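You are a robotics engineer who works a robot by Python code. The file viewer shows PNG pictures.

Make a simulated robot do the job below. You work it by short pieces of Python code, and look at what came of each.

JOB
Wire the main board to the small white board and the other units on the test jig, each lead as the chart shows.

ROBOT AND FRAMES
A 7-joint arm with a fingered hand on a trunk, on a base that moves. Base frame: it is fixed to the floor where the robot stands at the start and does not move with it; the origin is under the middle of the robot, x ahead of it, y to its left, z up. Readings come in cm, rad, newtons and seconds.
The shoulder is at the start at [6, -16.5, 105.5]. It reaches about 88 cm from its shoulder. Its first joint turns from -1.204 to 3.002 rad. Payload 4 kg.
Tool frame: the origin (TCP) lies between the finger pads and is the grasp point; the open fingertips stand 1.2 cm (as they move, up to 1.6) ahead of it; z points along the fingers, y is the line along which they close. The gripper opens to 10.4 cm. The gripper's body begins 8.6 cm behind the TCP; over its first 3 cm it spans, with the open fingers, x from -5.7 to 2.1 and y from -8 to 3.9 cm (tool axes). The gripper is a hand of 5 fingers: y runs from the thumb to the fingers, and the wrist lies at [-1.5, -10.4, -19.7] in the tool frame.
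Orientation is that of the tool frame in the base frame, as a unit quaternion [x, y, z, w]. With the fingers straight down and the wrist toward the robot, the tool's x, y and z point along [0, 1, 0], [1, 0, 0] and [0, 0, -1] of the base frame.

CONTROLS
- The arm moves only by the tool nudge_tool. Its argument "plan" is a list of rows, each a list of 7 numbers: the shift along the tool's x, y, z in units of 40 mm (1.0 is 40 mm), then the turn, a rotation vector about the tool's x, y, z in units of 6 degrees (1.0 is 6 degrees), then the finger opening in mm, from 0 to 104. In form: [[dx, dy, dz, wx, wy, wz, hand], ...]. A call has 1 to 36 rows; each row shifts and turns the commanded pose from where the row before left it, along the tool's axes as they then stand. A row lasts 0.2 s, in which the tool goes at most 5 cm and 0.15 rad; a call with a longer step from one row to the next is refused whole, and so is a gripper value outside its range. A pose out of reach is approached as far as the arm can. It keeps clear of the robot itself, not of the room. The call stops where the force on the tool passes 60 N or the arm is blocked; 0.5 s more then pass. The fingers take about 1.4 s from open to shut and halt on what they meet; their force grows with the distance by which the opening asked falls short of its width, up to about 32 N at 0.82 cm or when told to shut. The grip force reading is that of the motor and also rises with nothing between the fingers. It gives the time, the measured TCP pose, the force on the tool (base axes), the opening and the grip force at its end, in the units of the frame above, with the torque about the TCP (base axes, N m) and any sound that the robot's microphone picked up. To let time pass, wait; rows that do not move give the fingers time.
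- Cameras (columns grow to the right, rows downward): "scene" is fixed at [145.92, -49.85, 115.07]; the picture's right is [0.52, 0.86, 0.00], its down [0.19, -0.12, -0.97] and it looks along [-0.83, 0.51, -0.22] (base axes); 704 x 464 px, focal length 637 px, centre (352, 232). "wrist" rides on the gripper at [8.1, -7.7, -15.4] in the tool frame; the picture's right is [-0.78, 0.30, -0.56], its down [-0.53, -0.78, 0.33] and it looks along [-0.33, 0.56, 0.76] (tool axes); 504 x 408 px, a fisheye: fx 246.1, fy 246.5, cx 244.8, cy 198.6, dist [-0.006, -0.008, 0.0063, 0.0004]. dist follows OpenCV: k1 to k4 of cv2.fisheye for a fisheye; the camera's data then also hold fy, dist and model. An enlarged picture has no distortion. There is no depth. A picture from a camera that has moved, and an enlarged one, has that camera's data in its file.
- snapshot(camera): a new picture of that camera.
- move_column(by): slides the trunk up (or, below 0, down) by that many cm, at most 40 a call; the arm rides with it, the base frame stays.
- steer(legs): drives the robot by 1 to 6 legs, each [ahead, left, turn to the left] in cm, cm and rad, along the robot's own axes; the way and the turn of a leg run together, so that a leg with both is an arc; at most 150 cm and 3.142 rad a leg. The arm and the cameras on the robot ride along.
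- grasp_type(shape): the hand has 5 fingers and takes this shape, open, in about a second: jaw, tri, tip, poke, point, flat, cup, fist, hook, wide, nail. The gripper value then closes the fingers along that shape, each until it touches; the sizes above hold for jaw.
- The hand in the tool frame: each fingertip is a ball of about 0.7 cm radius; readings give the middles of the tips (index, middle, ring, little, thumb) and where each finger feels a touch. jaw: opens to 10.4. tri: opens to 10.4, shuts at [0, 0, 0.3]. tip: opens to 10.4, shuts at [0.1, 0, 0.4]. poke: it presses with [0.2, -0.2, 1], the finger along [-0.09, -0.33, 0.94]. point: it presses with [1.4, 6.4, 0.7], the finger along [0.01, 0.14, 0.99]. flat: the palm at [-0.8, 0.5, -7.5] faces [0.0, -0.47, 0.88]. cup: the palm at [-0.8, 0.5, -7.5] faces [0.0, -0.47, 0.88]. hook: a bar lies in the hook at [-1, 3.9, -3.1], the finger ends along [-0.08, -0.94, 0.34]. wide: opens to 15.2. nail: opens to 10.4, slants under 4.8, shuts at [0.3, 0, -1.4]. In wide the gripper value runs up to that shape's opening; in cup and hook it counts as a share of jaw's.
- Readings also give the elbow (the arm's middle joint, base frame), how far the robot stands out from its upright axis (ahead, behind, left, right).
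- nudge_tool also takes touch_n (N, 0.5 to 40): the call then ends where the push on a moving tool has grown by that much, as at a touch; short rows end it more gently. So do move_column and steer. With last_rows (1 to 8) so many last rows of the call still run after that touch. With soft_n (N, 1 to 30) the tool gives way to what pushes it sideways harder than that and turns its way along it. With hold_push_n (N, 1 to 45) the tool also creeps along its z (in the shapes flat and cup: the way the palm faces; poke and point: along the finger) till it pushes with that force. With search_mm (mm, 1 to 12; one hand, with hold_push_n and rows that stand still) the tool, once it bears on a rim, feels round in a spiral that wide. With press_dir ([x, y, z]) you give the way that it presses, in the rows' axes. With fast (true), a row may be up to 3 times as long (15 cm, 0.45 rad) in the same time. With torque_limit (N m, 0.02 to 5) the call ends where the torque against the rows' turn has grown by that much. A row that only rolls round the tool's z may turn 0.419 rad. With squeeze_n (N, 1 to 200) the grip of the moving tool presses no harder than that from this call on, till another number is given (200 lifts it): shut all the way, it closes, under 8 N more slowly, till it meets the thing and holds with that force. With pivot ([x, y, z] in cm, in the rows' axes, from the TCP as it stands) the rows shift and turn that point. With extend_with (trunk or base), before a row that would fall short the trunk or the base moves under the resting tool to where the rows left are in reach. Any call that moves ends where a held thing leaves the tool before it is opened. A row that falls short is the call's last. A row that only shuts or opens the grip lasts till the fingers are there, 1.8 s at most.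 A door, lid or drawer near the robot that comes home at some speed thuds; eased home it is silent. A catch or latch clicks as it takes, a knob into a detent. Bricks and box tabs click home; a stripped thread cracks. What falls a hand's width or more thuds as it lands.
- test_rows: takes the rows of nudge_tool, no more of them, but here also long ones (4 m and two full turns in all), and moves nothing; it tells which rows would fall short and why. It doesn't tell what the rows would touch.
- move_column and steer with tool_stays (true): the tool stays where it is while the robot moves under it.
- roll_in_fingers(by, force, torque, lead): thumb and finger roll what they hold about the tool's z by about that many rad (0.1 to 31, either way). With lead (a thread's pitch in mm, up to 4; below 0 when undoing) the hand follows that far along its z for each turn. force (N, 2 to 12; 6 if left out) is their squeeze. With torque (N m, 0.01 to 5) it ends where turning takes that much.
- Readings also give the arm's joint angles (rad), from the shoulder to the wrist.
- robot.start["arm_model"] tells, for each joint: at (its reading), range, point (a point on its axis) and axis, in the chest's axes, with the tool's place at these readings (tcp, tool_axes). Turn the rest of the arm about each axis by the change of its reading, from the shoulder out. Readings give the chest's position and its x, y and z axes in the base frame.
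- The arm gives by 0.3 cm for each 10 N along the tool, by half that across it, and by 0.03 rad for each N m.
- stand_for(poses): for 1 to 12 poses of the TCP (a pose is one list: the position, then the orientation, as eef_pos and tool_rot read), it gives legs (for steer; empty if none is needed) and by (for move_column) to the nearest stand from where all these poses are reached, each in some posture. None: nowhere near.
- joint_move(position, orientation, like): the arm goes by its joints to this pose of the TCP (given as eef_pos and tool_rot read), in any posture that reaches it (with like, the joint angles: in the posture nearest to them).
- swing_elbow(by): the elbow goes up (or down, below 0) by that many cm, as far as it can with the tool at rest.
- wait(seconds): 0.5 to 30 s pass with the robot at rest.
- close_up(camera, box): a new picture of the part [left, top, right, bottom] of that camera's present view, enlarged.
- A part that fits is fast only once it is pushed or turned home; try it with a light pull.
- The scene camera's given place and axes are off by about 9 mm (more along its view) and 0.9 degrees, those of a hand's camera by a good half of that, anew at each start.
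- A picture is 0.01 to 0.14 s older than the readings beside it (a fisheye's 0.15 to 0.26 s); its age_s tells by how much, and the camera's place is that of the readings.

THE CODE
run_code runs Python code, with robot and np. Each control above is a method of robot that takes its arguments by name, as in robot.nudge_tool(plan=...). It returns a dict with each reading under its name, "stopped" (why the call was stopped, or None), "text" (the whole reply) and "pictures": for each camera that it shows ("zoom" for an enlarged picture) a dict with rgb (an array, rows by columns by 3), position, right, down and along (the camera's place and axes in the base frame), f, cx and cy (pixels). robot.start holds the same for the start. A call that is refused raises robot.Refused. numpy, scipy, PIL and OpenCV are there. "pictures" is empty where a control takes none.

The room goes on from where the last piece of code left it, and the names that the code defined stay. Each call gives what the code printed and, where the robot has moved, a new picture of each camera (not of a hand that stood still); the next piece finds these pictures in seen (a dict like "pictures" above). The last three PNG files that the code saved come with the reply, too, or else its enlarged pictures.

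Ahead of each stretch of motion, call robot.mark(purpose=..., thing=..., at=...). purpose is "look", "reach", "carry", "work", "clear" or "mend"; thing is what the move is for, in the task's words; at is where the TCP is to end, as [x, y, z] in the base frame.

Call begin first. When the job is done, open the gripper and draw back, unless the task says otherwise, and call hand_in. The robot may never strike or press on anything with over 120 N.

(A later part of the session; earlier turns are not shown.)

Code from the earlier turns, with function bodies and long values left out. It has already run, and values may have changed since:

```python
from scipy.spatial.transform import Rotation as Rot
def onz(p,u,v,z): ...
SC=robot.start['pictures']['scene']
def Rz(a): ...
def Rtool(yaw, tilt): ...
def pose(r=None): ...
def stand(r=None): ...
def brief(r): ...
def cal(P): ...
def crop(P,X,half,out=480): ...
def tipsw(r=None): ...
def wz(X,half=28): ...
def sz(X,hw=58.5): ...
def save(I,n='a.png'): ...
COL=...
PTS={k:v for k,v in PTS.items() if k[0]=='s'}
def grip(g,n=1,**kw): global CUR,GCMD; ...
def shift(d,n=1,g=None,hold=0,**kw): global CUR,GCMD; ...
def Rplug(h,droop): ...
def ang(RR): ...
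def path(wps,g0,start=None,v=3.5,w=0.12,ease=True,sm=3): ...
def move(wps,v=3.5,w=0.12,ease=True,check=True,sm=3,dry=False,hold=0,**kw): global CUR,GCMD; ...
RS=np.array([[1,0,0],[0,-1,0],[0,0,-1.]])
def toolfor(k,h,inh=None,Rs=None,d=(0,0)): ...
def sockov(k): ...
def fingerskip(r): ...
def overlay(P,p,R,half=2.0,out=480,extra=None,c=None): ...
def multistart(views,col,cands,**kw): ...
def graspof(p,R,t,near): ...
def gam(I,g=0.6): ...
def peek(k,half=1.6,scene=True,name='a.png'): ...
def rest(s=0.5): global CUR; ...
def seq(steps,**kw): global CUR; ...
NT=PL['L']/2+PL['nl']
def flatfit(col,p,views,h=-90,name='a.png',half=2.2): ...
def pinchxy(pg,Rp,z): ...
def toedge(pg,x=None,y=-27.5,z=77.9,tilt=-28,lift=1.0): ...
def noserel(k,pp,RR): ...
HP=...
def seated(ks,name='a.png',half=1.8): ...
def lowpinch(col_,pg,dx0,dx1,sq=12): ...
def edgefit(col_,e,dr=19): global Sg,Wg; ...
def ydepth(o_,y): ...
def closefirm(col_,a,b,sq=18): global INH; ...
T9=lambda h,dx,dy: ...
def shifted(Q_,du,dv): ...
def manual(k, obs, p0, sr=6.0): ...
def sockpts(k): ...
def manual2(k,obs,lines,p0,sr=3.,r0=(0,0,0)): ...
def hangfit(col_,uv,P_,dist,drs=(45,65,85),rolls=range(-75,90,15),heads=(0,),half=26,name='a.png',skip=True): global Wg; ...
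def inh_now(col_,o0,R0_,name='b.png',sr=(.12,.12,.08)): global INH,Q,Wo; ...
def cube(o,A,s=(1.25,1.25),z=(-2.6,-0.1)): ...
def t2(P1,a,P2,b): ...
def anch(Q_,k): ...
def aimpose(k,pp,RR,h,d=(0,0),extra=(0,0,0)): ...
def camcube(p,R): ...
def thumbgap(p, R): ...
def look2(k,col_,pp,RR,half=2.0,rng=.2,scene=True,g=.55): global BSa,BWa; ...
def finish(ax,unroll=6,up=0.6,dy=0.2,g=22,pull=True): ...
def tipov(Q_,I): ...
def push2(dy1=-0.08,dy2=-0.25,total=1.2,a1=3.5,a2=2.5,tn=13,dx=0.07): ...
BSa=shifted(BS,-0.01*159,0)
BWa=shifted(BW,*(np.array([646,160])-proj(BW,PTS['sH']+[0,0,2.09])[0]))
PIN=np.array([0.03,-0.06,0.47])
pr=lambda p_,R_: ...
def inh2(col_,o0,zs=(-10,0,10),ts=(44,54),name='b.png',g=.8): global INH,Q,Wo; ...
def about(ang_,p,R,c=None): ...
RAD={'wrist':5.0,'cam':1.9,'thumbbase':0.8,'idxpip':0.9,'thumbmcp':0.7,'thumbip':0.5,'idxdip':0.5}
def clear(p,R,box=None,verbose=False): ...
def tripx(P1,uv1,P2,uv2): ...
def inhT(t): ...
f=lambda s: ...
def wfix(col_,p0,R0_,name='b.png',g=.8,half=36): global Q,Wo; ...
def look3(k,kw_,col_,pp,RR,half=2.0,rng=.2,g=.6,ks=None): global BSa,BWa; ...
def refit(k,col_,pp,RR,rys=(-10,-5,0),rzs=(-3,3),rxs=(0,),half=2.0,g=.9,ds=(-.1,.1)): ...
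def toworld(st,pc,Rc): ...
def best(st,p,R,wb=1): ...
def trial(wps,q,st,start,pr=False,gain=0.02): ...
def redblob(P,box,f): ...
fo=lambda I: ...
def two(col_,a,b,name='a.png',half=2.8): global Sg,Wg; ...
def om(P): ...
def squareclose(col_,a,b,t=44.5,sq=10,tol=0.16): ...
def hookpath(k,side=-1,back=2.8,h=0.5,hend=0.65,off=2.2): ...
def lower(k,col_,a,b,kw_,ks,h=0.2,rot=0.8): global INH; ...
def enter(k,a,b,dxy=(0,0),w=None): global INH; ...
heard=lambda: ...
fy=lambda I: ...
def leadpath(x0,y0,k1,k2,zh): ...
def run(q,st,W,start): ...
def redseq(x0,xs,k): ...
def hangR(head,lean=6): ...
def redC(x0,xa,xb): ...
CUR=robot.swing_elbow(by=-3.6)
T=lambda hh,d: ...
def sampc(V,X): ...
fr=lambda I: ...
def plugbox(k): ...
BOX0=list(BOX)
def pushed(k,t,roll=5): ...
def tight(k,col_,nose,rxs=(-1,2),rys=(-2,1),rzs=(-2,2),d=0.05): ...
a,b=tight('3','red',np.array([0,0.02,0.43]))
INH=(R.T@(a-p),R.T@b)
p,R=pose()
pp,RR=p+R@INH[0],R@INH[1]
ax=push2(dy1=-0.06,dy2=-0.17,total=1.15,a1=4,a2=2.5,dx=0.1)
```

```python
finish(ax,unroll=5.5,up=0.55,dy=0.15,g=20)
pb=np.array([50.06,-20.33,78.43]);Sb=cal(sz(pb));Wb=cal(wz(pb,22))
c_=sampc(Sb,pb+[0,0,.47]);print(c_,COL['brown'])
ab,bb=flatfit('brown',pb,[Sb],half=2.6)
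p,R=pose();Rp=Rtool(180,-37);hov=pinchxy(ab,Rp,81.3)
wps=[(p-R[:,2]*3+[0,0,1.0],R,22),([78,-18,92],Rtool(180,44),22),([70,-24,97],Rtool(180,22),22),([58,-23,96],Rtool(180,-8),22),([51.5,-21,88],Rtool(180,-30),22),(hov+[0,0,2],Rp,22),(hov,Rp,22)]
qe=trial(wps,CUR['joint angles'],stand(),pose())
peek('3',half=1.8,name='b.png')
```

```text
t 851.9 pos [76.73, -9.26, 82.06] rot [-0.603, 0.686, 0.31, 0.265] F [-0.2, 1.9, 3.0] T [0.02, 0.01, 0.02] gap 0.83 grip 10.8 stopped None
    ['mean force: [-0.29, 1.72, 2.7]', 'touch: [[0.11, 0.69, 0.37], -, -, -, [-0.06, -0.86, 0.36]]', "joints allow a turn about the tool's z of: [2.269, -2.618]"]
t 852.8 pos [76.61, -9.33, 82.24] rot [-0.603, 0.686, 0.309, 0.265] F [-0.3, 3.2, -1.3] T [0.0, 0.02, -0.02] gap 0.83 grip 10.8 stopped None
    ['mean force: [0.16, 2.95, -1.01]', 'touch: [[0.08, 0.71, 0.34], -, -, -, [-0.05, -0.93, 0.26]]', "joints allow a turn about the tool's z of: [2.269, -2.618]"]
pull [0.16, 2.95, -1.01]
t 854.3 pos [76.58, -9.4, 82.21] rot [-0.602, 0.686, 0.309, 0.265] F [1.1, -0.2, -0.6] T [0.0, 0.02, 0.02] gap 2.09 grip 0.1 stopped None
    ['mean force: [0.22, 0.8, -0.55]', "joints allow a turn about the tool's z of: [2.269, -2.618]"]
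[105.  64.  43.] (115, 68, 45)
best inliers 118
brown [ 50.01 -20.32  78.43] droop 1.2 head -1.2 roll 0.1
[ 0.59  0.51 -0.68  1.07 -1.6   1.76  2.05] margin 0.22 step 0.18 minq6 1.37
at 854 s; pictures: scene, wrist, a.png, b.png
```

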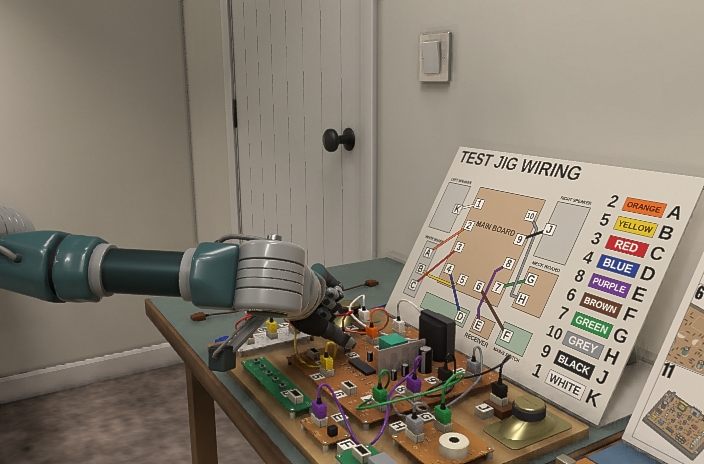

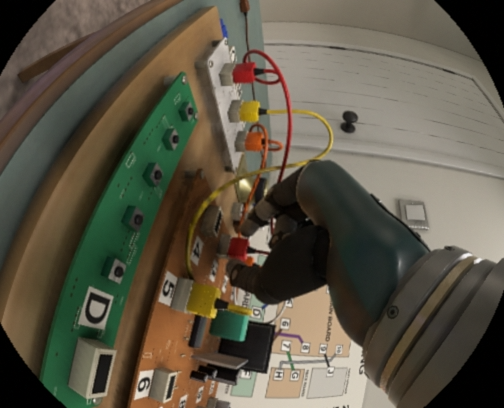

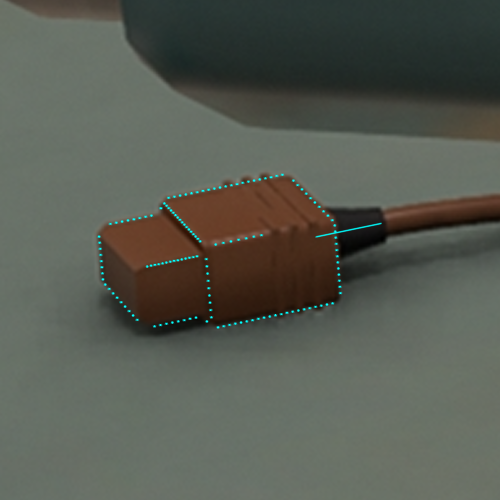

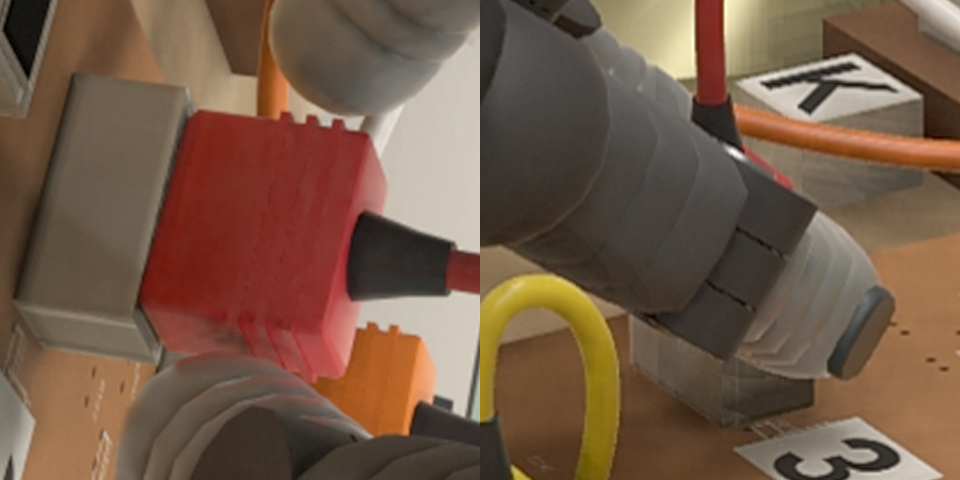

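```python
robot.mark(purpose='reach',thing='brown lead, front plug',at=[float(x) for x in pinchxy(ab,Rp,79.1)])
move(wps,v=3.0,sm=3,hold=3)
print(CUR['joint angles'],CUR['elbow'])
Wy=cal(wz(ab,34));Sy=cal(sz(ab))
pg,Rg_=flatfit('brown',ab,[Wy,Sy],name='b.png');print(tipsw())
seated(['C','3'])
c=PTS['sE']+[1,2,1];save(gam(crop(cal(sz(c,130)),c,9,1000)['rgb'],.75),'c.png')
```

```text
t 859.3 pos [49.75, -19.97, 81.35] rot [0.672, -0.67, 0.225, 0.221] F [0.7, 0.1, 0.2] T [0.04, 0.0, 0.0] gap 2.16 grip 0.1 stopped None
    ['mean force: [0.09, -0.07, -0.22]', "joints allow a turn about the tool's z of: [0.873, -0.698]"]
[0.588, 0.522, -0.677, 1.103, -1.597, 1.759, 2.065] [66.88, -37.79, 103.36]
best inliers 162
brown [ 49.96 -20.3   78.41] droop 0.9 head -0.2 roll -0.2
(array([ 47.89, -20.23,  81.07]), array([ 51.61, -20.16,  81.17]))
at 859 s; pictures: scene, wrist, b.png, a.png, c.png
```

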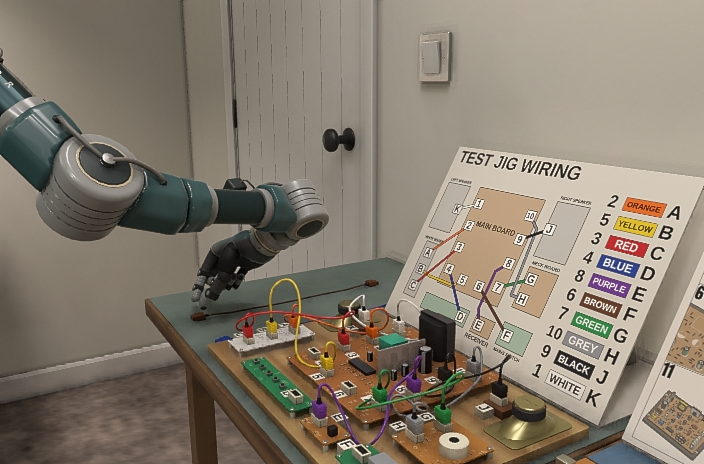

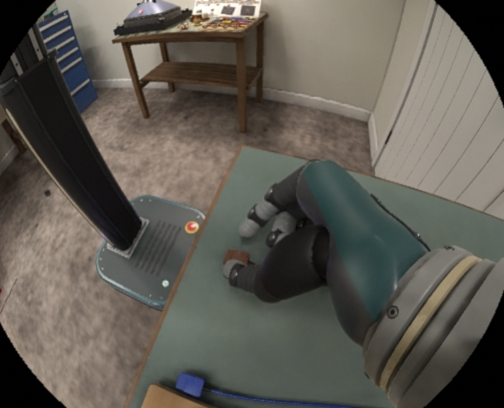

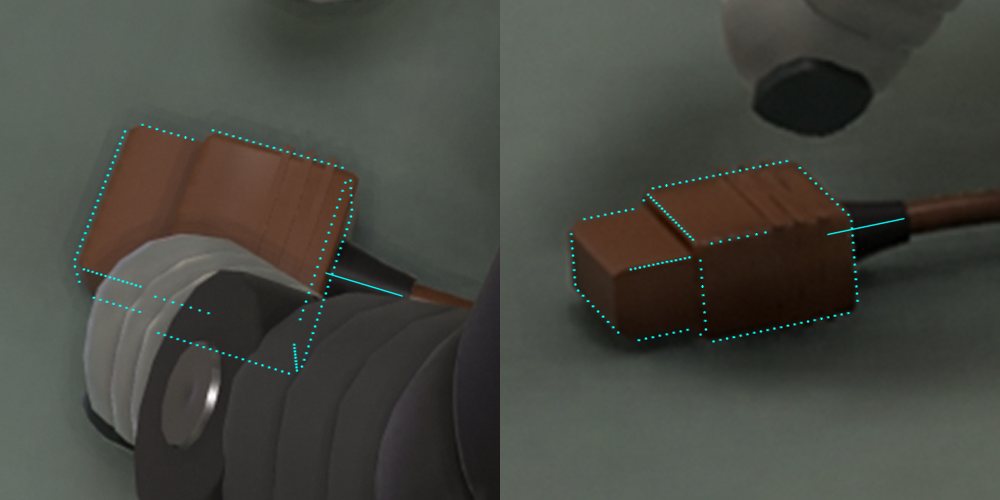

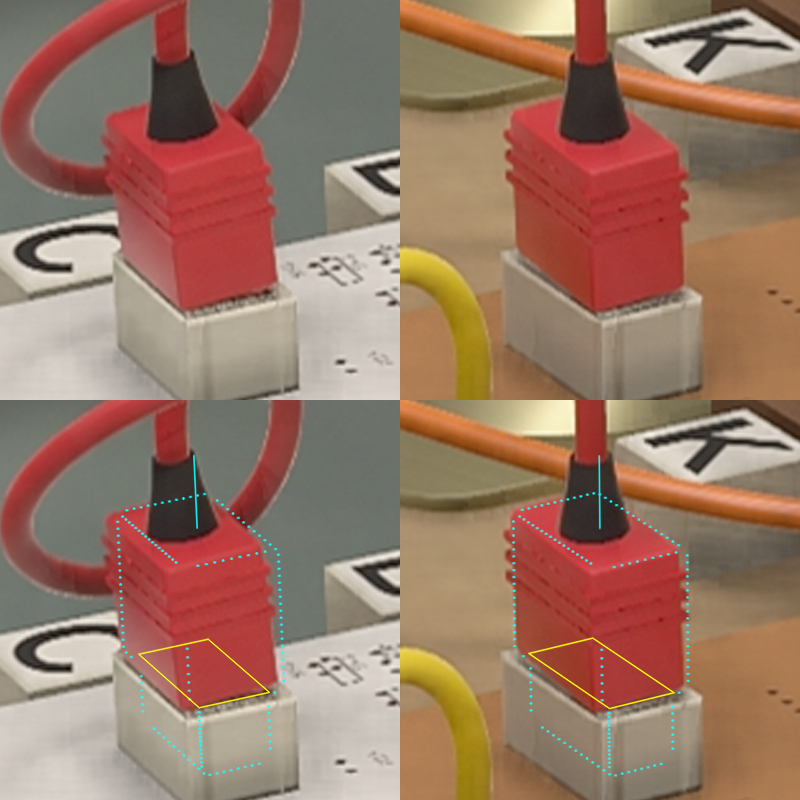

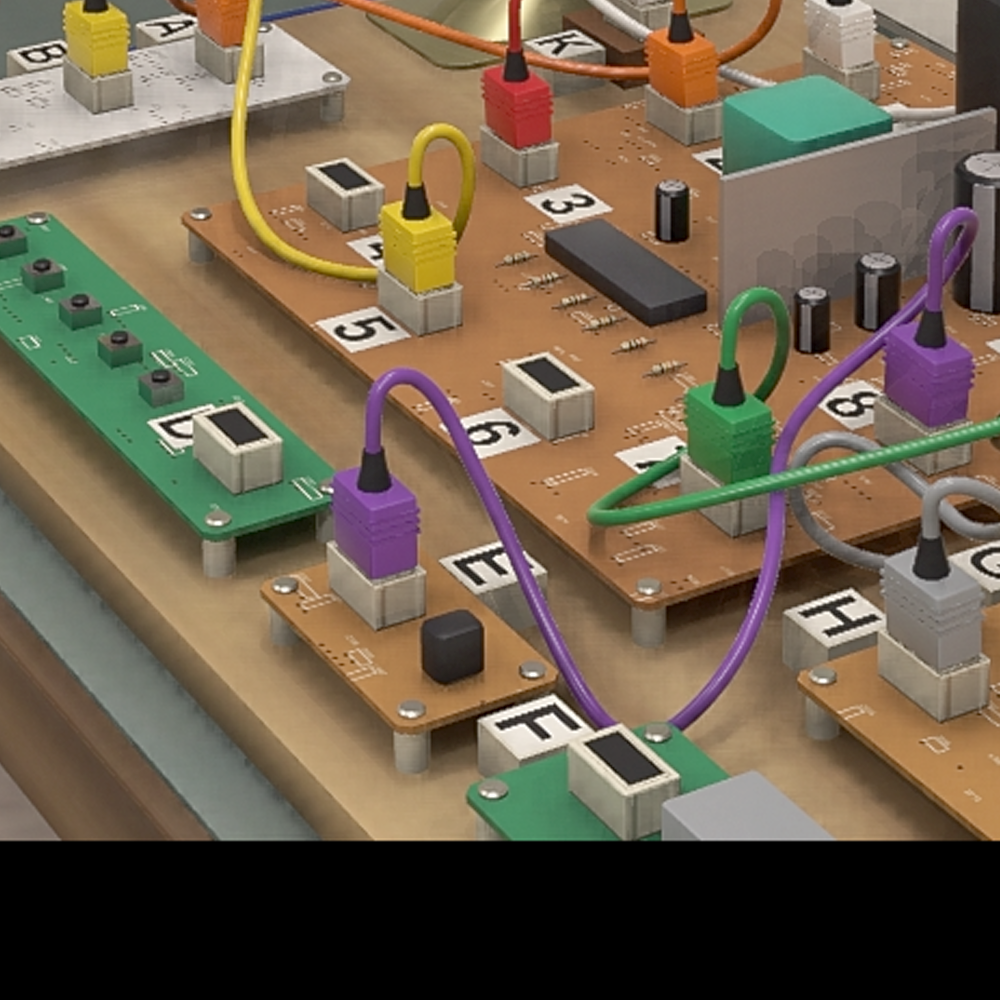

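```python
lowpinch('brown',pg,0.2,0,sq=8)
```

```text
t 861.4 pos [50.28, -20.0, 79.32] rot [0.672, -0.67, 0.225, 0.221] F [-1.1, 0.1, -0.8] T [0.02, 0.02, 0.02] gap 2.19 grip 0.0 stopped stopped in row 6: the force on the tool changed by as much as was asked; the commanded pose now lies on the row's line, as far along as the tool got
    ["joints allow a turn about the tool's z of: [0.873, -0.698]", "stopped in row 6: the force on the tool changed by as much as was asked; the commanded pose now lies on the row's line, as far along as the tool got"]
(array([ 48.42, -20.26,  79.04]), array([ 52.29, -20.15,  79.06]))
t 862.7 pos [50.29, -20.0, 79.33] rot [0.672, -0.67, 0.225, 0.221] F [0.8, -1.1, 0.4] T [-0.01, -0.03, 0.01] gap 1.23 grip 7.7 stopped None
    ['mean force: [0.11, 0.0, 0.2]', 'touch: [[0.11, 0.85, 0.39], -, -, -, [0.0, -0.71, 0.39]]', "joints allow a turn about the tool's z of: [0.873, -0.698]"]
[0.07, 1.26, 0.35] [0.0, -1.24, 0.35]
at 863 s; pictures: scene, wrist, a.png
```

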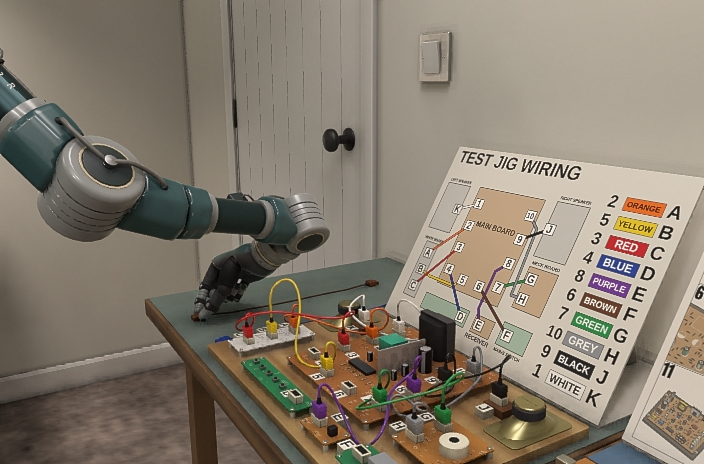

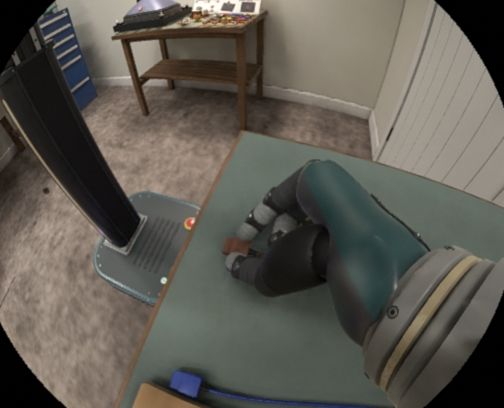

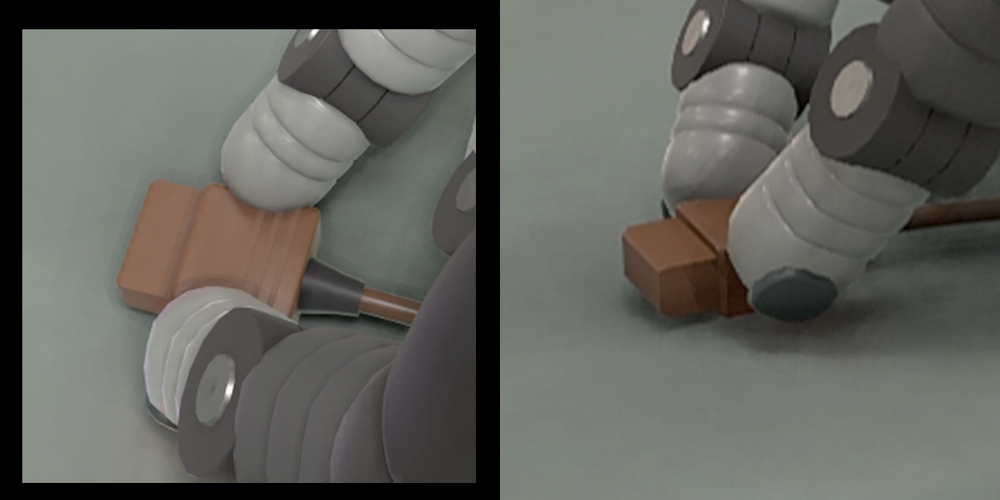

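```python
robot.mark(purpose='carry',thing='brown front plug to the table edge',at=[50.2,-27.3,78.7])
r=toedge(pg+[0.25,0,0],x=50.2,lift=0.7)
print(CUR['joint angles'],CUR['fingertips'][0],CUR['fingertips'][4]);e=r[0]
t=np.array(CUR['fingertips']);held=2.2<t[0][1]-t[4][1]<3.0;print(held)
if held:
    robot.mark(purpose='reach',thing='brown front plug (square grip)',at=[50.2,-27.3,78.0])
    grip(26);rest()
    a,b=edgefit('brown',e+[0,-.1,-.35])
    a,b,o_,Ri_=wfix('brown',a,b);print(ang(b))
    gp,gR,Rl=graspof(a,b,42,pose()[1]);print(gp,clear(gp,gR))
```

```text
t 864.8 pos [50.19, -27.26, 78.77] rot [0.686, -0.686, 0.169, 0.175] F [-0.7, -1.0, -0.3] T [-0.02, -0.01, -0.02] gap 1.23 grip 8.5 stopped None
    ['mean force: [-0.05, 0.3, -0.39]', 'touch: [[0.12, 0.88, 0.37], -, -, -, [-0.1, -0.79, 0.4]]', "joints allow a turn about the tool's z of: [1.222, -5.236]"]
[0.309, 0.693, -0.628, 1.489, -1.606, 1.545, 2.073] [0.07, 1.26, 0.35] [0.0, -1.24, 0.35]
True
t 866.3 pos [50.17, -27.26, 78.79] rot [0.687, -0.685, 0.169, 0.176] F [0.7, -1.1, -0.5] T [0.0, 0.01, 0.06] gap 2.47 grip 0.0 stopped None
    ['mean force: [-0.25, -0.16, 0.05]', "joints allow a turn about the tool's z of: [1.222, -5.236]"]
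t 866.9 pos [50.17, -27.26, 78.78] rot [0.687, -0.685, 0.169, 0.176] F [-0.1, -0.2, -0.3] T [-0.02, -0.01, 0.01] gap 2.48 grip 0.0 stopped None
    ['mean force: [-0.45, 0.05, 0.39]']
best inliers 161
[ 50.18 -27.45  77.59] droop 18.5 head 0.4 roll -2.0
best inliers 112
[ 50.18 -27.45  77.58] in tool [-0.5   0.01  1.1 ] axes [[-0.04, -1.0, 0.04], [0.71, -0.06, -0.7], [0.7, -0.0, 0.72]]
droop 17.4 head 1.1 roll -4.0
[ 50.14 -27.19  77.98] [(np.float64(0.52), 'litlow'), (np.float64(0.69), 'litlow2'), (np.float64(0.73), 'ringlow')]
at 867 s; pictures: scene, wrist, a.png, b.png
```

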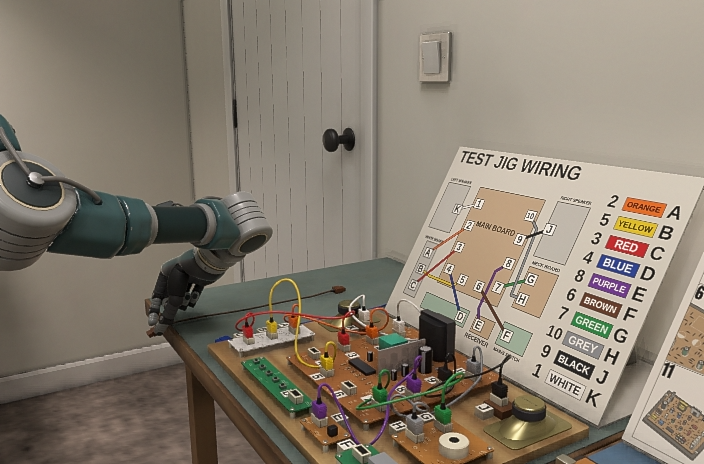

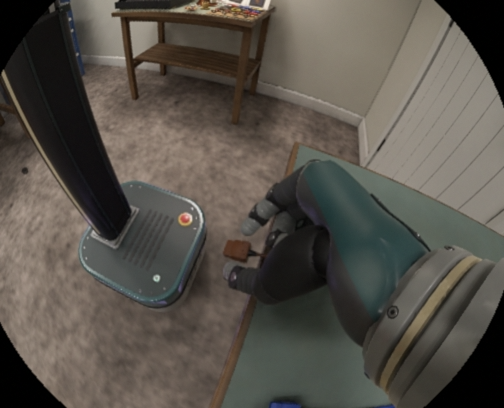

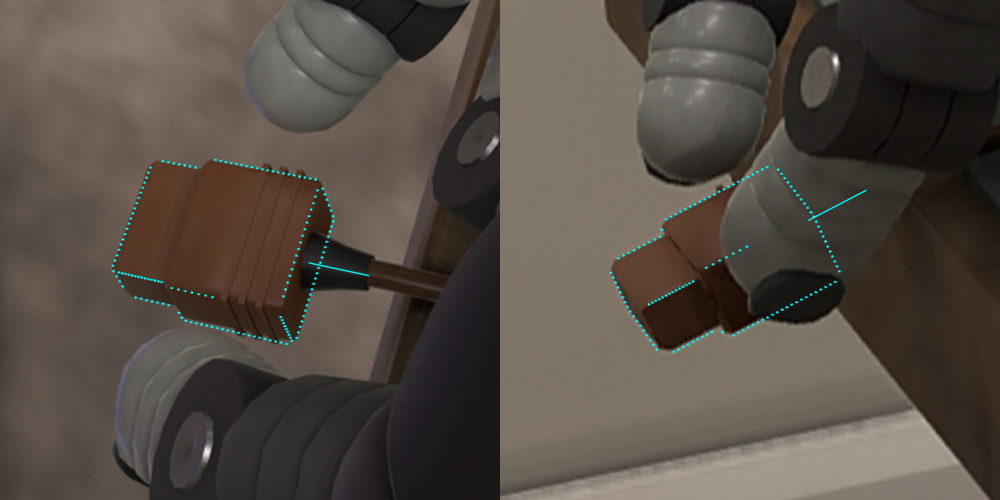

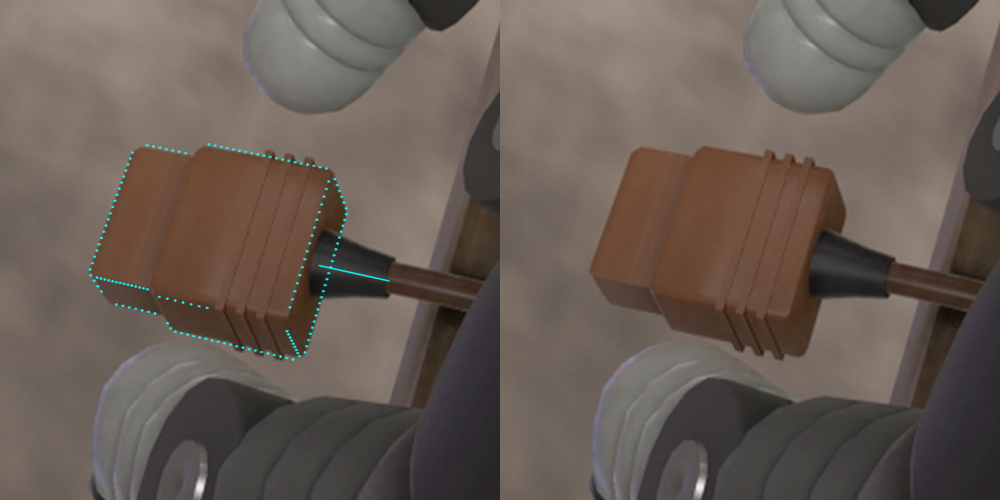

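```python
b_=Rplug(-90+0.8,18);b_=b_ if np.trace(b_.T@b)>1 else b_@Rz(np.pi)
b_=Rot.from_matrix(np.array([b,b_])).mean().as_matrix();print(ang(b_))
a,b=squareclose('brown',a+[0,0.03,-0.07],b_,t=44)
```

```text
droop 17.7 head 1.0 roll -2.0
t 868.2 pos [50.08, -27.33, 78.04] rot [0.693, -0.678, 0.163, 0.182] F [0.1, 0.5, -0.6] T [-0.04, 0.04, -0.01] gap 2.48 grip 0.1 stopped None
    ['mean force: [-0.02, 0.08, 0.04]', "joints allow a turn about the tool's z of: [0.873, -5.236]"]
best inliers 109
[ 50.09 -27.42  77.55] in tool [-0.16  0.03  0.43] axes [[-0.02, -1.0, -0.01], [0.71, -0.01, -0.7], [0.7, -0.02, 0.71]]
error in plug frame [-0.08 -0.11 -0.16]
t 869.5 pos [50.09, -27.33, 78.05] rot [0.693, -0.678, 0.164, 0.182] F [-0.5, 0.8, 0.4] T [-0.02, -0.01, 0.01] gap 1.34 grip 7.1 stopped None
    ['mean force: [0.06, -0.12, -0.25]', 'touch: [[0.15, 0.82, 0.41], -, -, -, [0.09, -0.83, 0.29]]', "joints allow a turn about the tool's z of: [0.873, -5.236]"]
t 870.4 pos [50.09, -27.33, 78.05] rot [0.693, -0.678, 0.163, 0.182] F [-0.7, 0.7, -0.2] T [-0.01, -0.04, -0.01] gap 1.09 grip 9.9 stopped None
    ['mean force: [0.13, 0.13, -0.22]', 'touch: [[0.14, 0.6, 0.34], -, -, -, [0.01, -0.9, 0.29]]', "joints allow a turn about the tool's z of: [0.873, -5.236]"]
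tips [0.09 1.09 0.39] [-0.05 -1.44  0.32]
best inliers 74
[ 50.26 -27.43  77.55] droop 16.3 head 3.2 roll -3.3 in tool [-0.16 -0.14  0.43] axes x [-0.05 -1.    0.01] z [ 0.71 -0.03  0.7 ]
pinch in plug frame [-1.24  0.15  0.11] [1.3  0.21 0.04]
at 870 s; pictures: scene, wrist, b.png, a.png
```

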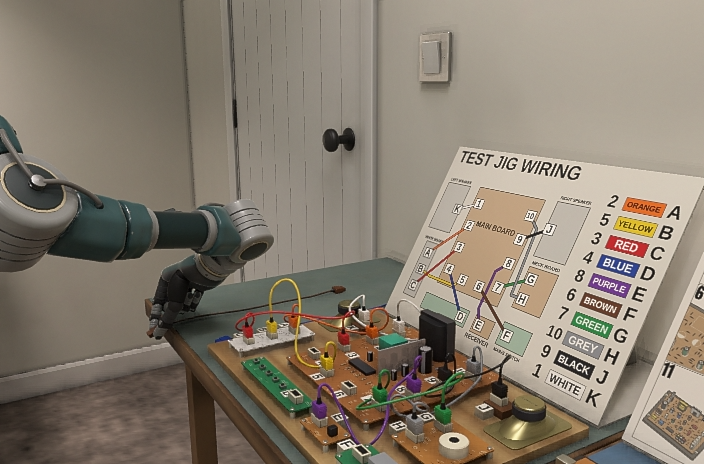

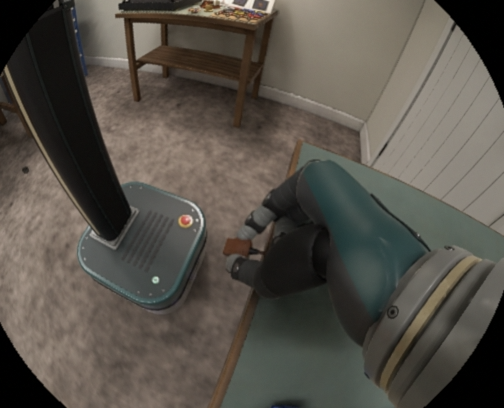

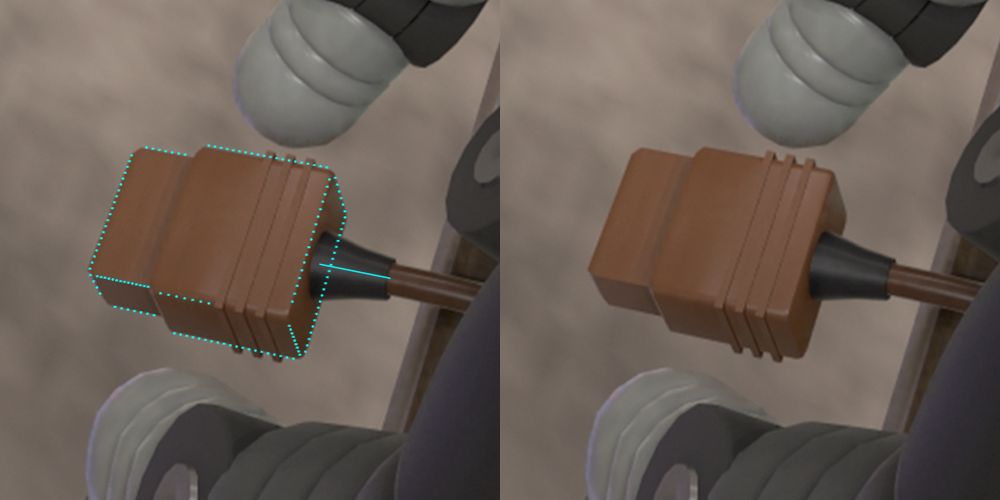

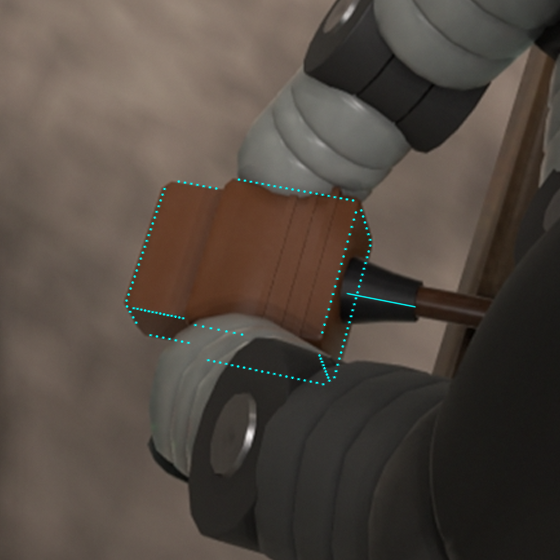

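```python
robot.mark(purpose='mend',thing='brown front plug (grip nearer the ribs)',at=[float(x) for x in pose()[0]])
grip(22)
p,R=pose();d=R@(np.array([-0.16,-0.1,0.43])-np.array([0.06,-0.1,0.47]));print(d,clear(p+d,R))
shift(d,n=1,hold=3,touch_n=3)
a,b,o_,Ri_=wfix('brown',np.array([50.12,-27.43,77.55]),b);e=Ri_.T@(o_-PIN);print(e)
if abs(e[1])<.16 and -0.08<e[2]<.25:
    a,b=closefirm('brown',a,b,sq=10);t_=np.array(CUR['fingertips']);print('pinch in plug frame',INH[1].T@(t_[0]-INH[0]),INH[1].T@(t_[4]-INH[0]))
```

```text
t 871.9 pos [50.09, -27.33, 78.05] rot [0.693, -0.678, 0.163, 0.182] F [-0.3, 0.4, 0.5] T [-0.01, 0.0, -0.01] gap 2.13 grip 0.1 stopped None
    ['mean force: [0.08, -0.06, -0.2]', "joints allow a turn about the tool's z of: [0.873, -5.236]"]
[-0.01  0.21 -0.07] [(np.float64(0.73), 'litlow'), (np.float64(0.86), 'litlow2'), (np.float64(0.87), 'ringlow')]
t 872.9 pos [50.12, -27.13, 77.9] rot [0.693, -0.679, 0.163, 0.182] F [-0.5, -0.2, 0.2] T [-0.02, -0.03, -0.01] gap 2.13 grip 0.0 stopped None
    ['mean force: [-0.33, 0.22, -0.16]', "joints allow a turn about the tool's z of: [0.873, -5.236]"]
best inliers 115
[ 50.11 -27.25  77.55] in tool [ 0.05 -0.07  0.48] axes [[-0.04, -1.0, -0.0], [0.74, -0.03, -0.67], [0.67, -0.03, 0.74]]
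[0.01 0.   0.02]
t 874.1 pos [50.13, -27.14, 77.89] rot [0.693, -0.678, 0.164, 0.183] F [-0.1, -0.7, 0.2] T [-0.01, 0.01, 0.03] gap 1.17 grip 7.1 stopped None
    ['mean force: [-0.08, 0.2, 0.25]', 'touch: [[0.02, 0.74, 0.44], -, -, -, [-0.01, -0.89, 0.35]]', "joints allow a turn about the tool's z of: [0.873, -5.236]"]
t 875.1 pos [50.13, -27.14, 77.9] rot [0.693, -0.678, 0.164, 0.183] F [0.1, 1.0, 0.2] T [-0.01, -0.01, 0.01] gap 1.12 grip 9.6 stopped None
    ['mean force: [-0.08, -0.04, 0.18]', 'touch: [[0.11, 0.77, 0.46], -, -, -, [0.01, -0.75, 0.29]]', "joints allow a turn about the tool's z of: [0.873, -5.236]"]
tips [0.13 1.17 0.39] [ 0.   -1.39  0.34]
best inliers 83
[ 50.14 -27.27  77.54] droop 18.7 head 3.1 roll -3.6 in tool [ 0.05 -0.1   0.48] axes x [-0.05 -1.    0.01] z [ 0.68 -0.03  0.73]
pinch in plug frame [-1.28  0.06 -0.05] [ 1.29  0.12 -0.1 ]
at 875 s; pictures: scene, wrist, b.png, a.png
```

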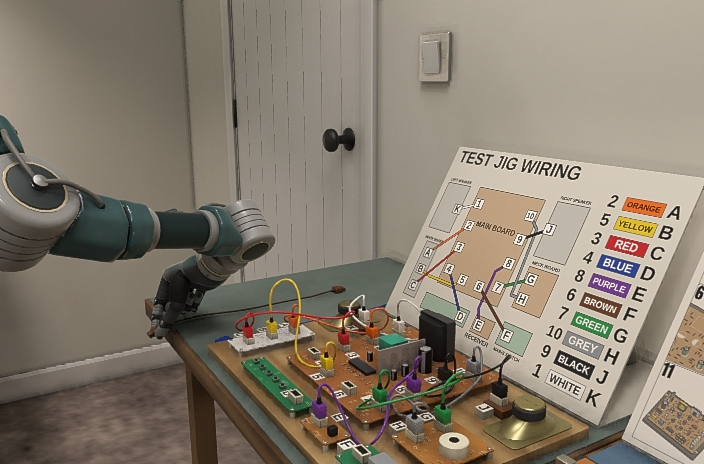

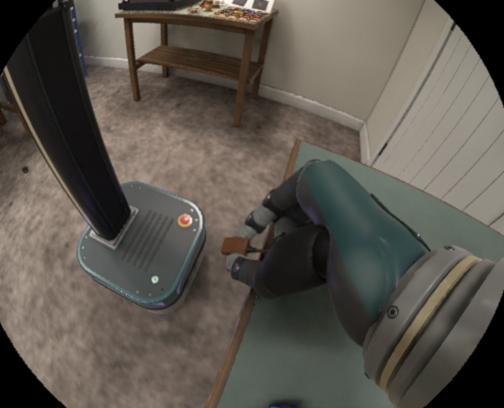

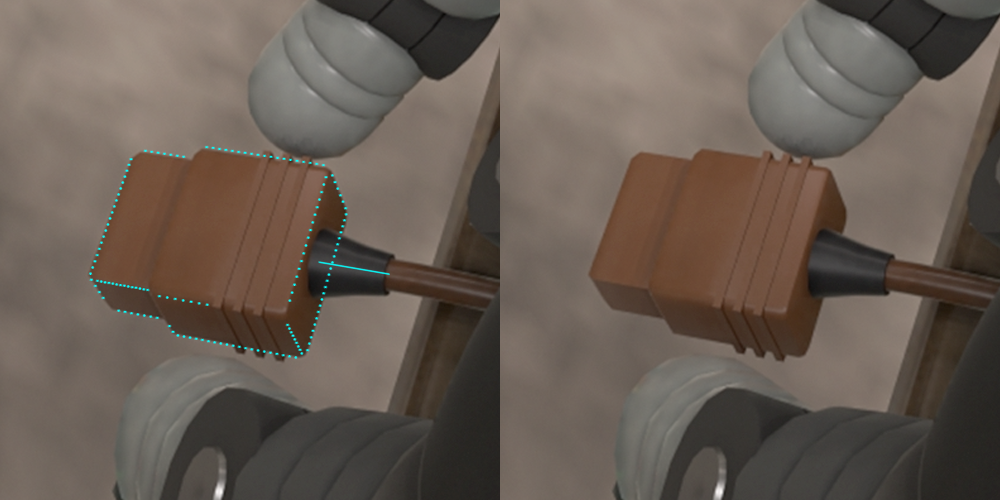

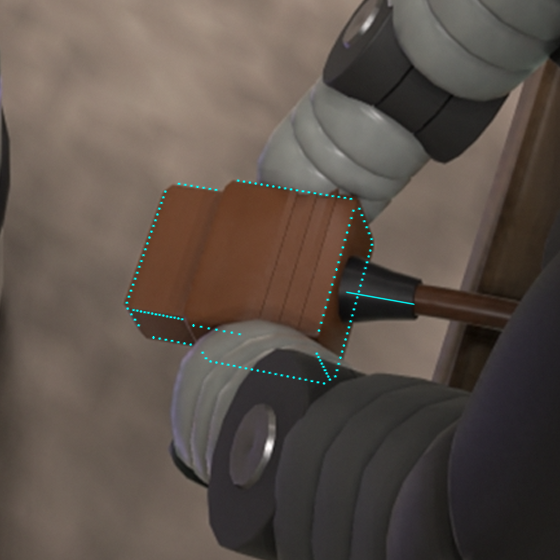

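```python
print(onz(cal(SC),338,290,78.45))
p,R=pose();x0=50.1;xs=84.9
lift=[(p+[0,0.3,3],Rtool(181,-25),0),([x0,-23,90],Rtool(180,-20),0),([x0,-15,100],Rtool(180,-12),0),([x0,-7,106],Rtool(180,-5),0),([x0,-3.5,109.5],Rtool(180,0),0),([x0+.5,-4.5,112],Rtool(180,6),0)]
mid=[([55,-17,112],Rtool(180,15),0),([63,-30,110],Rtool(180,28),0),([74,-34,105.5],Rtool(180,40),0),([xs,-33.5,100],Rtool(180,45),0)]
tail=[([xs,-28,96],Rtool(180,45),0),([xs,-21,90.5],Rtool(180,45),0),(*toolfor('6',.6,d=(-2.2,2.8)),0),(*toolfor('6',-.6),0)]
robot.mark(purpose='carry',thing='brown lead to socket 6',at=[87.2,-14.9,83.0])
CUR=robot.swing_elbow(by=-3.4);brief(CUR);print(CUR['joint angles'],CUR['elbow'])
qe,t=run(CUR['joint angles'],stand(),lift+mid+tail,pose());print(qe,t)
if qe[0]<0.5 and t.startswith('ok'):
    move(lift+mid,v=3.2,sm=5,hold=2)
    print(CUR['joint angles'],CUR['elbow'],CUR['fingertips'][0],CUR['fingertips'][4])
    a,b=inh2('brown',INH[0]+[-0.08,0,0.03],zs=(-4,0,4),ts=(43,48),g=.6)
    t_=np.array(CUR['fingertips']);print('pinch in plug frame',INH[1].T@(t_[0]-INH[0]),INH[1].T@(t_[4]-INH[0]))
```

```text
[50.11  5.23 78.45]
t 876.2 pos [50.15, -27.15, 77.88] rot [0.693, -0.678, 0.164, 0.183] F [-0.3, 0.5, 0.3] T [0.0, 0.03, 0.0] gap 1.11 grip 9.7 stopped None
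    ['touch: [[0.09, 0.8, 0.4], -, -, -, [0.01, -0.84, 0.33]]']
[0.211, 0.511, -0.353, 1.438, -1.817, 1.744, 1.995] [67.39, -47.64, 98.43]
[ 0.15  0.8   0.32  0.84 -1.46  1.41  0.47] ok  m0.16(j4) st0.43 q6min1.30 q2max1.30
t 884.4 pos [84.82, -33.64, 100.01] rot [0.654, -0.651, -0.271, -0.274] F [0.1, 0.2, 0.7] T [0.02, 0.0, 0.0] gap 1.11 grip 9.9 stopped None
    ['mean force: [-0.44, 0.41, 0.18]', 'touch: [[0.08, 0.83, 0.43], -, -, -, [-0.02, -0.86, 0.27]]', "joints allow a turn about the tool's z of: [2.269, -2.967]"]
[-0.595, 0.674, 1.133, 1.717, -1.288, 1.705, 0.838] [73.82, -69.06, 106.42] [0.13, 1.17, 0.39] [0.0, -1.39, 0.34]
best inliers 82
in hand [-0.01 -0.09  0.53] axis [ 0.69 -0.04  0.72] x [-0.02 -1.   -0.04] tips [0.13 1.17 0.39] [ 0.   -1.39  0.34]
pinch in plug frame [-1.25  0.22 -0.05] [ 1.31  0.12 -0.08]
at 884 s; pictures: scene, wrist, b.png
```

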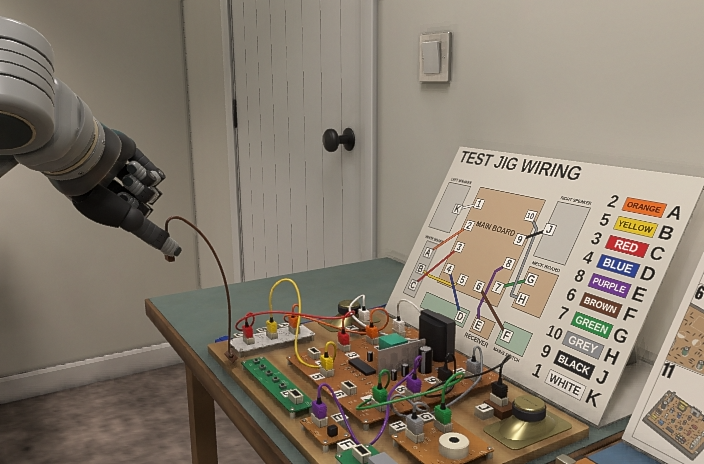

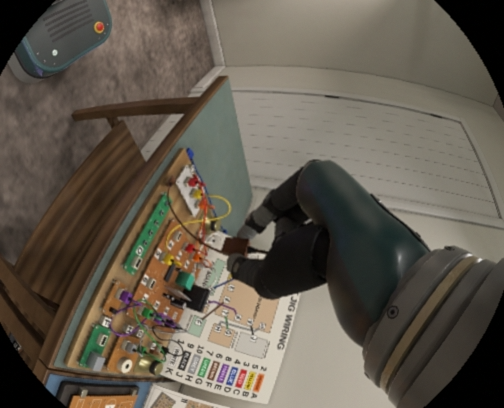

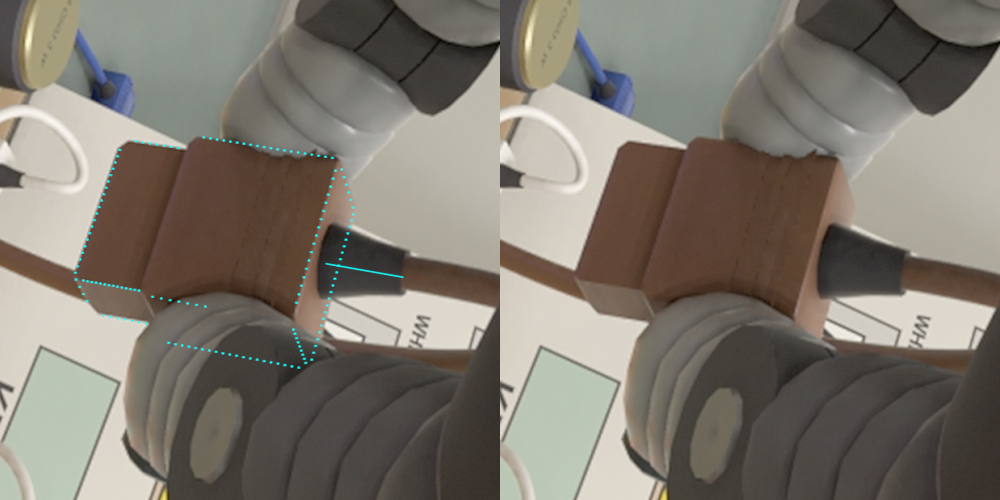

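```python
X=onz(cal(SC),231,356,79.8);print(X)
S_=cal(sz(X,70));W_=cal(wz(X,30))
save(np.hstack([gam(crop(W_,X,5,700)['rgb'],.6),gam(crop(S_,X,6,700)['rgb'],.6)]))
```

```text
[ 70.   -22.48  79.8 ]
at 884 s; pictures: a.png
```

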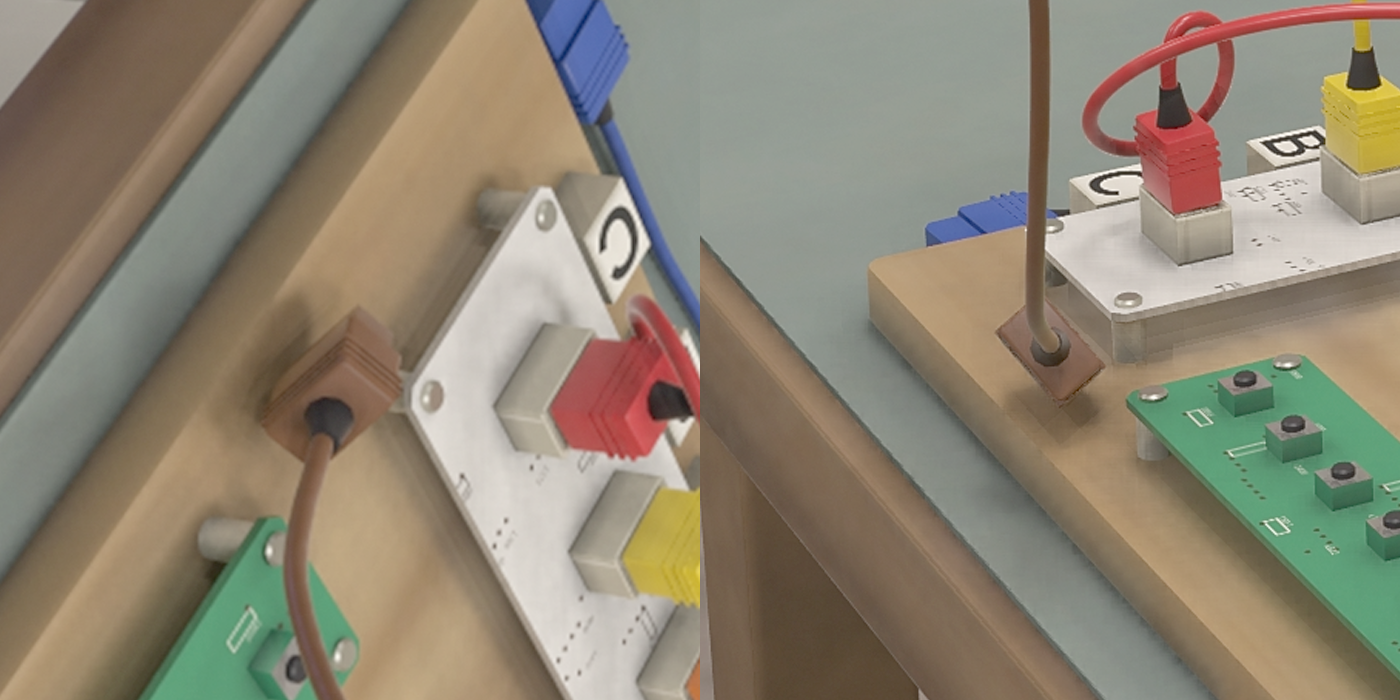

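```python
robot.mark(purpose='mend',thing='brown lead (free plug off the jig)',at=[xs,-33.5,100.0])
w1=[([78,-32,103],Rtool(180,45),0),([72,-30.5,107],Rtool(180,45),0),([72,-31.5,109],Rtool(180,45),0)]
w2=[([75,-35.5,108],Rtool(180,45),0),([81,-36,103],Rtool(180,45),0),([xs,-34.5,99],Rtool(180,45),0)]
print(run(CUR['joint angles'],stand(),w1+w2,pose()))
move(w1+w2,v=2.0,sm=4,hold=2)
print(CUR['joint angles'],CUR['fingertips'][0],CUR['fingertips'][4])
```

```text
(array([-0.64,  0.67,  1.12,  1.7 , -1.27,  1.67,  0.8 ]), 'ok  m0.32(j6) st0.11 q6min1.56 q2max0.67')
t 889.1 pos [84.74, -34.51, 98.91] rot [-0.653, 0.653, 0.273, 0.268] F [-1.0, -0.2, 0.3] T [-0.02, -0.04, -0.01] gap 1.11 grip 10.0 stopped None
    ['mean force: [0.38, -0.38, -0.2]', 'touch: [[0.04, 0.77, 0.45], -, -, -, [0.02, -0.85, 0.38]]', "joints allow a turn about the tool's z of: [2.269, -2.967]"]
[-0.649, 0.67, 1.121, 1.703, -1.257, 1.67, 0.796] [0.13, 1.17, 0.39] [0.0, -1.39, 0.34]
at 889 s; pictures: scene, wrist
```

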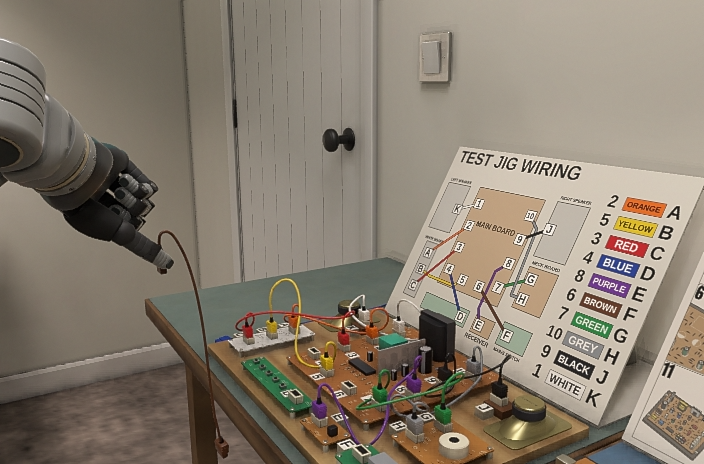

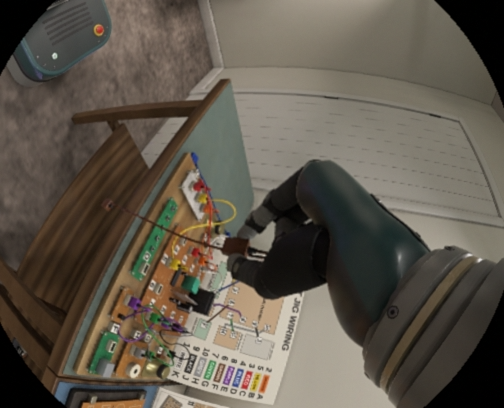

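```python
print(PTS['sE'],PTS['s7'])
BOX=[x for x in BOX0 if x[1][2]!=84.5]+sum([plugbox(k) for k in('5','2','3','B','C','A','7','8','E')],[])
HP['idxmid']=(0.55,3.2,-2.0);RAD['idxmid']=0.7;RAD['idxdip']=0.6
T=lambda hh,d:(*toolfor('6',hh,d=d),0)
hp=[T(6.0,(-4.2,-4.5)),T(3.6,(-2.3,-1.6)),T(1.3,(-1.35,0.5)),T(0.55,(-1.25,2.5)),T(0.5,(-0.5,2.5)),T(0.6,(0.1,1.3)),T(0.7,(0,0))]
ps=path(hp[1:],0,start=hp[0][:2],v=0.7,ease=False)
for x in ps:print(x[0],[(float(c),n) for c,n in clear(x[0],x[1])[:2]])
print(clear(*pushed('6',45)))
s=robot.snapshot(camera='scene')['pictures']['scene'];save(s['rgb'],'a.png')
```

```text
[ 91.69 -20.72  81.02] [ 92.31 -13.51  81.03]
[ 83.32 -18.92  88.4 ] [(7.13, 'idxdip'), (7.33, 'th1a')]
[ 83.63 -18.44  88.01] [(6.5, 'idxdip'), (6.8, 'th2a')]
[ 83.94 -17.97  87.62] [(5.87, 'idxdip'), (6.31, 'th2a')]
[ 84.25 -17.5   87.23] [(5.26, 'idxdip'), (5.81, 'th2a')]
[ 84.55 -17.03  86.84] [(4.66, 'idxdip'), (5.34, 'th2a')]
[ 84.86 -16.56  86.45] [(4.06, 'idxdip'), (4.88, 'th3a')]
[ 85.08 -16.11  85.98] [(3.42, 'idxdip'), (4.4, 'idxmid')]
[ 85.28 -15.67  85.5 ] [(2.79, 'idxdip'), (3.74, 'idxmid')]
[ 85.48 -15.23  85.01] [(2.19, 'idxdip'), (3.09, 'idxmid')]
[ 85.68 -14.79  84.53] [(1.64, 'idxdip'), (2.46, 'idxmid')]
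[ 85.86 -14.33  84.07] [(1.18, 'idxdip'), (1.85, 'idxmid')]
[ 85.9  -13.69  83.83] [(0.87, 'idxdip'), (1.36, 'idxmid')]
[ 85.93 -13.05  83.59] [(0.75, 'idxdip'), (1.01, 'idxmid')]
[ 85.96 -12.41  83.35] [(0.77, 'idxdip'), (0.79, 'idxmid')]
[ 86.62 -12.39  83.3 ] [(1.12, 'idxmid'), (1.15, 'idxdip')]
[ 86.98 -12.92  83.34] [(1.4, 'idxmid'), (1.41, 'idxdip')]
[ 87.28 -13.53  83.39] [(1.7, 'idxdip'), (1.74, 'idxmid')]
[ 87.26 -14.21  83.44] [(1.75, 'idxdip'), (1.99, 'idxmid')]
[ 87.21 -14.89  83.49] [(1.95, 'idxdip'), (2.1, 'th1b')]
[(np.float64(0.41), 'th1b'), (np.float64(0.49), 'th2b'), (np.float64(0.8), 'thumbmcp')]
at 892 s; pictures: a.png
```

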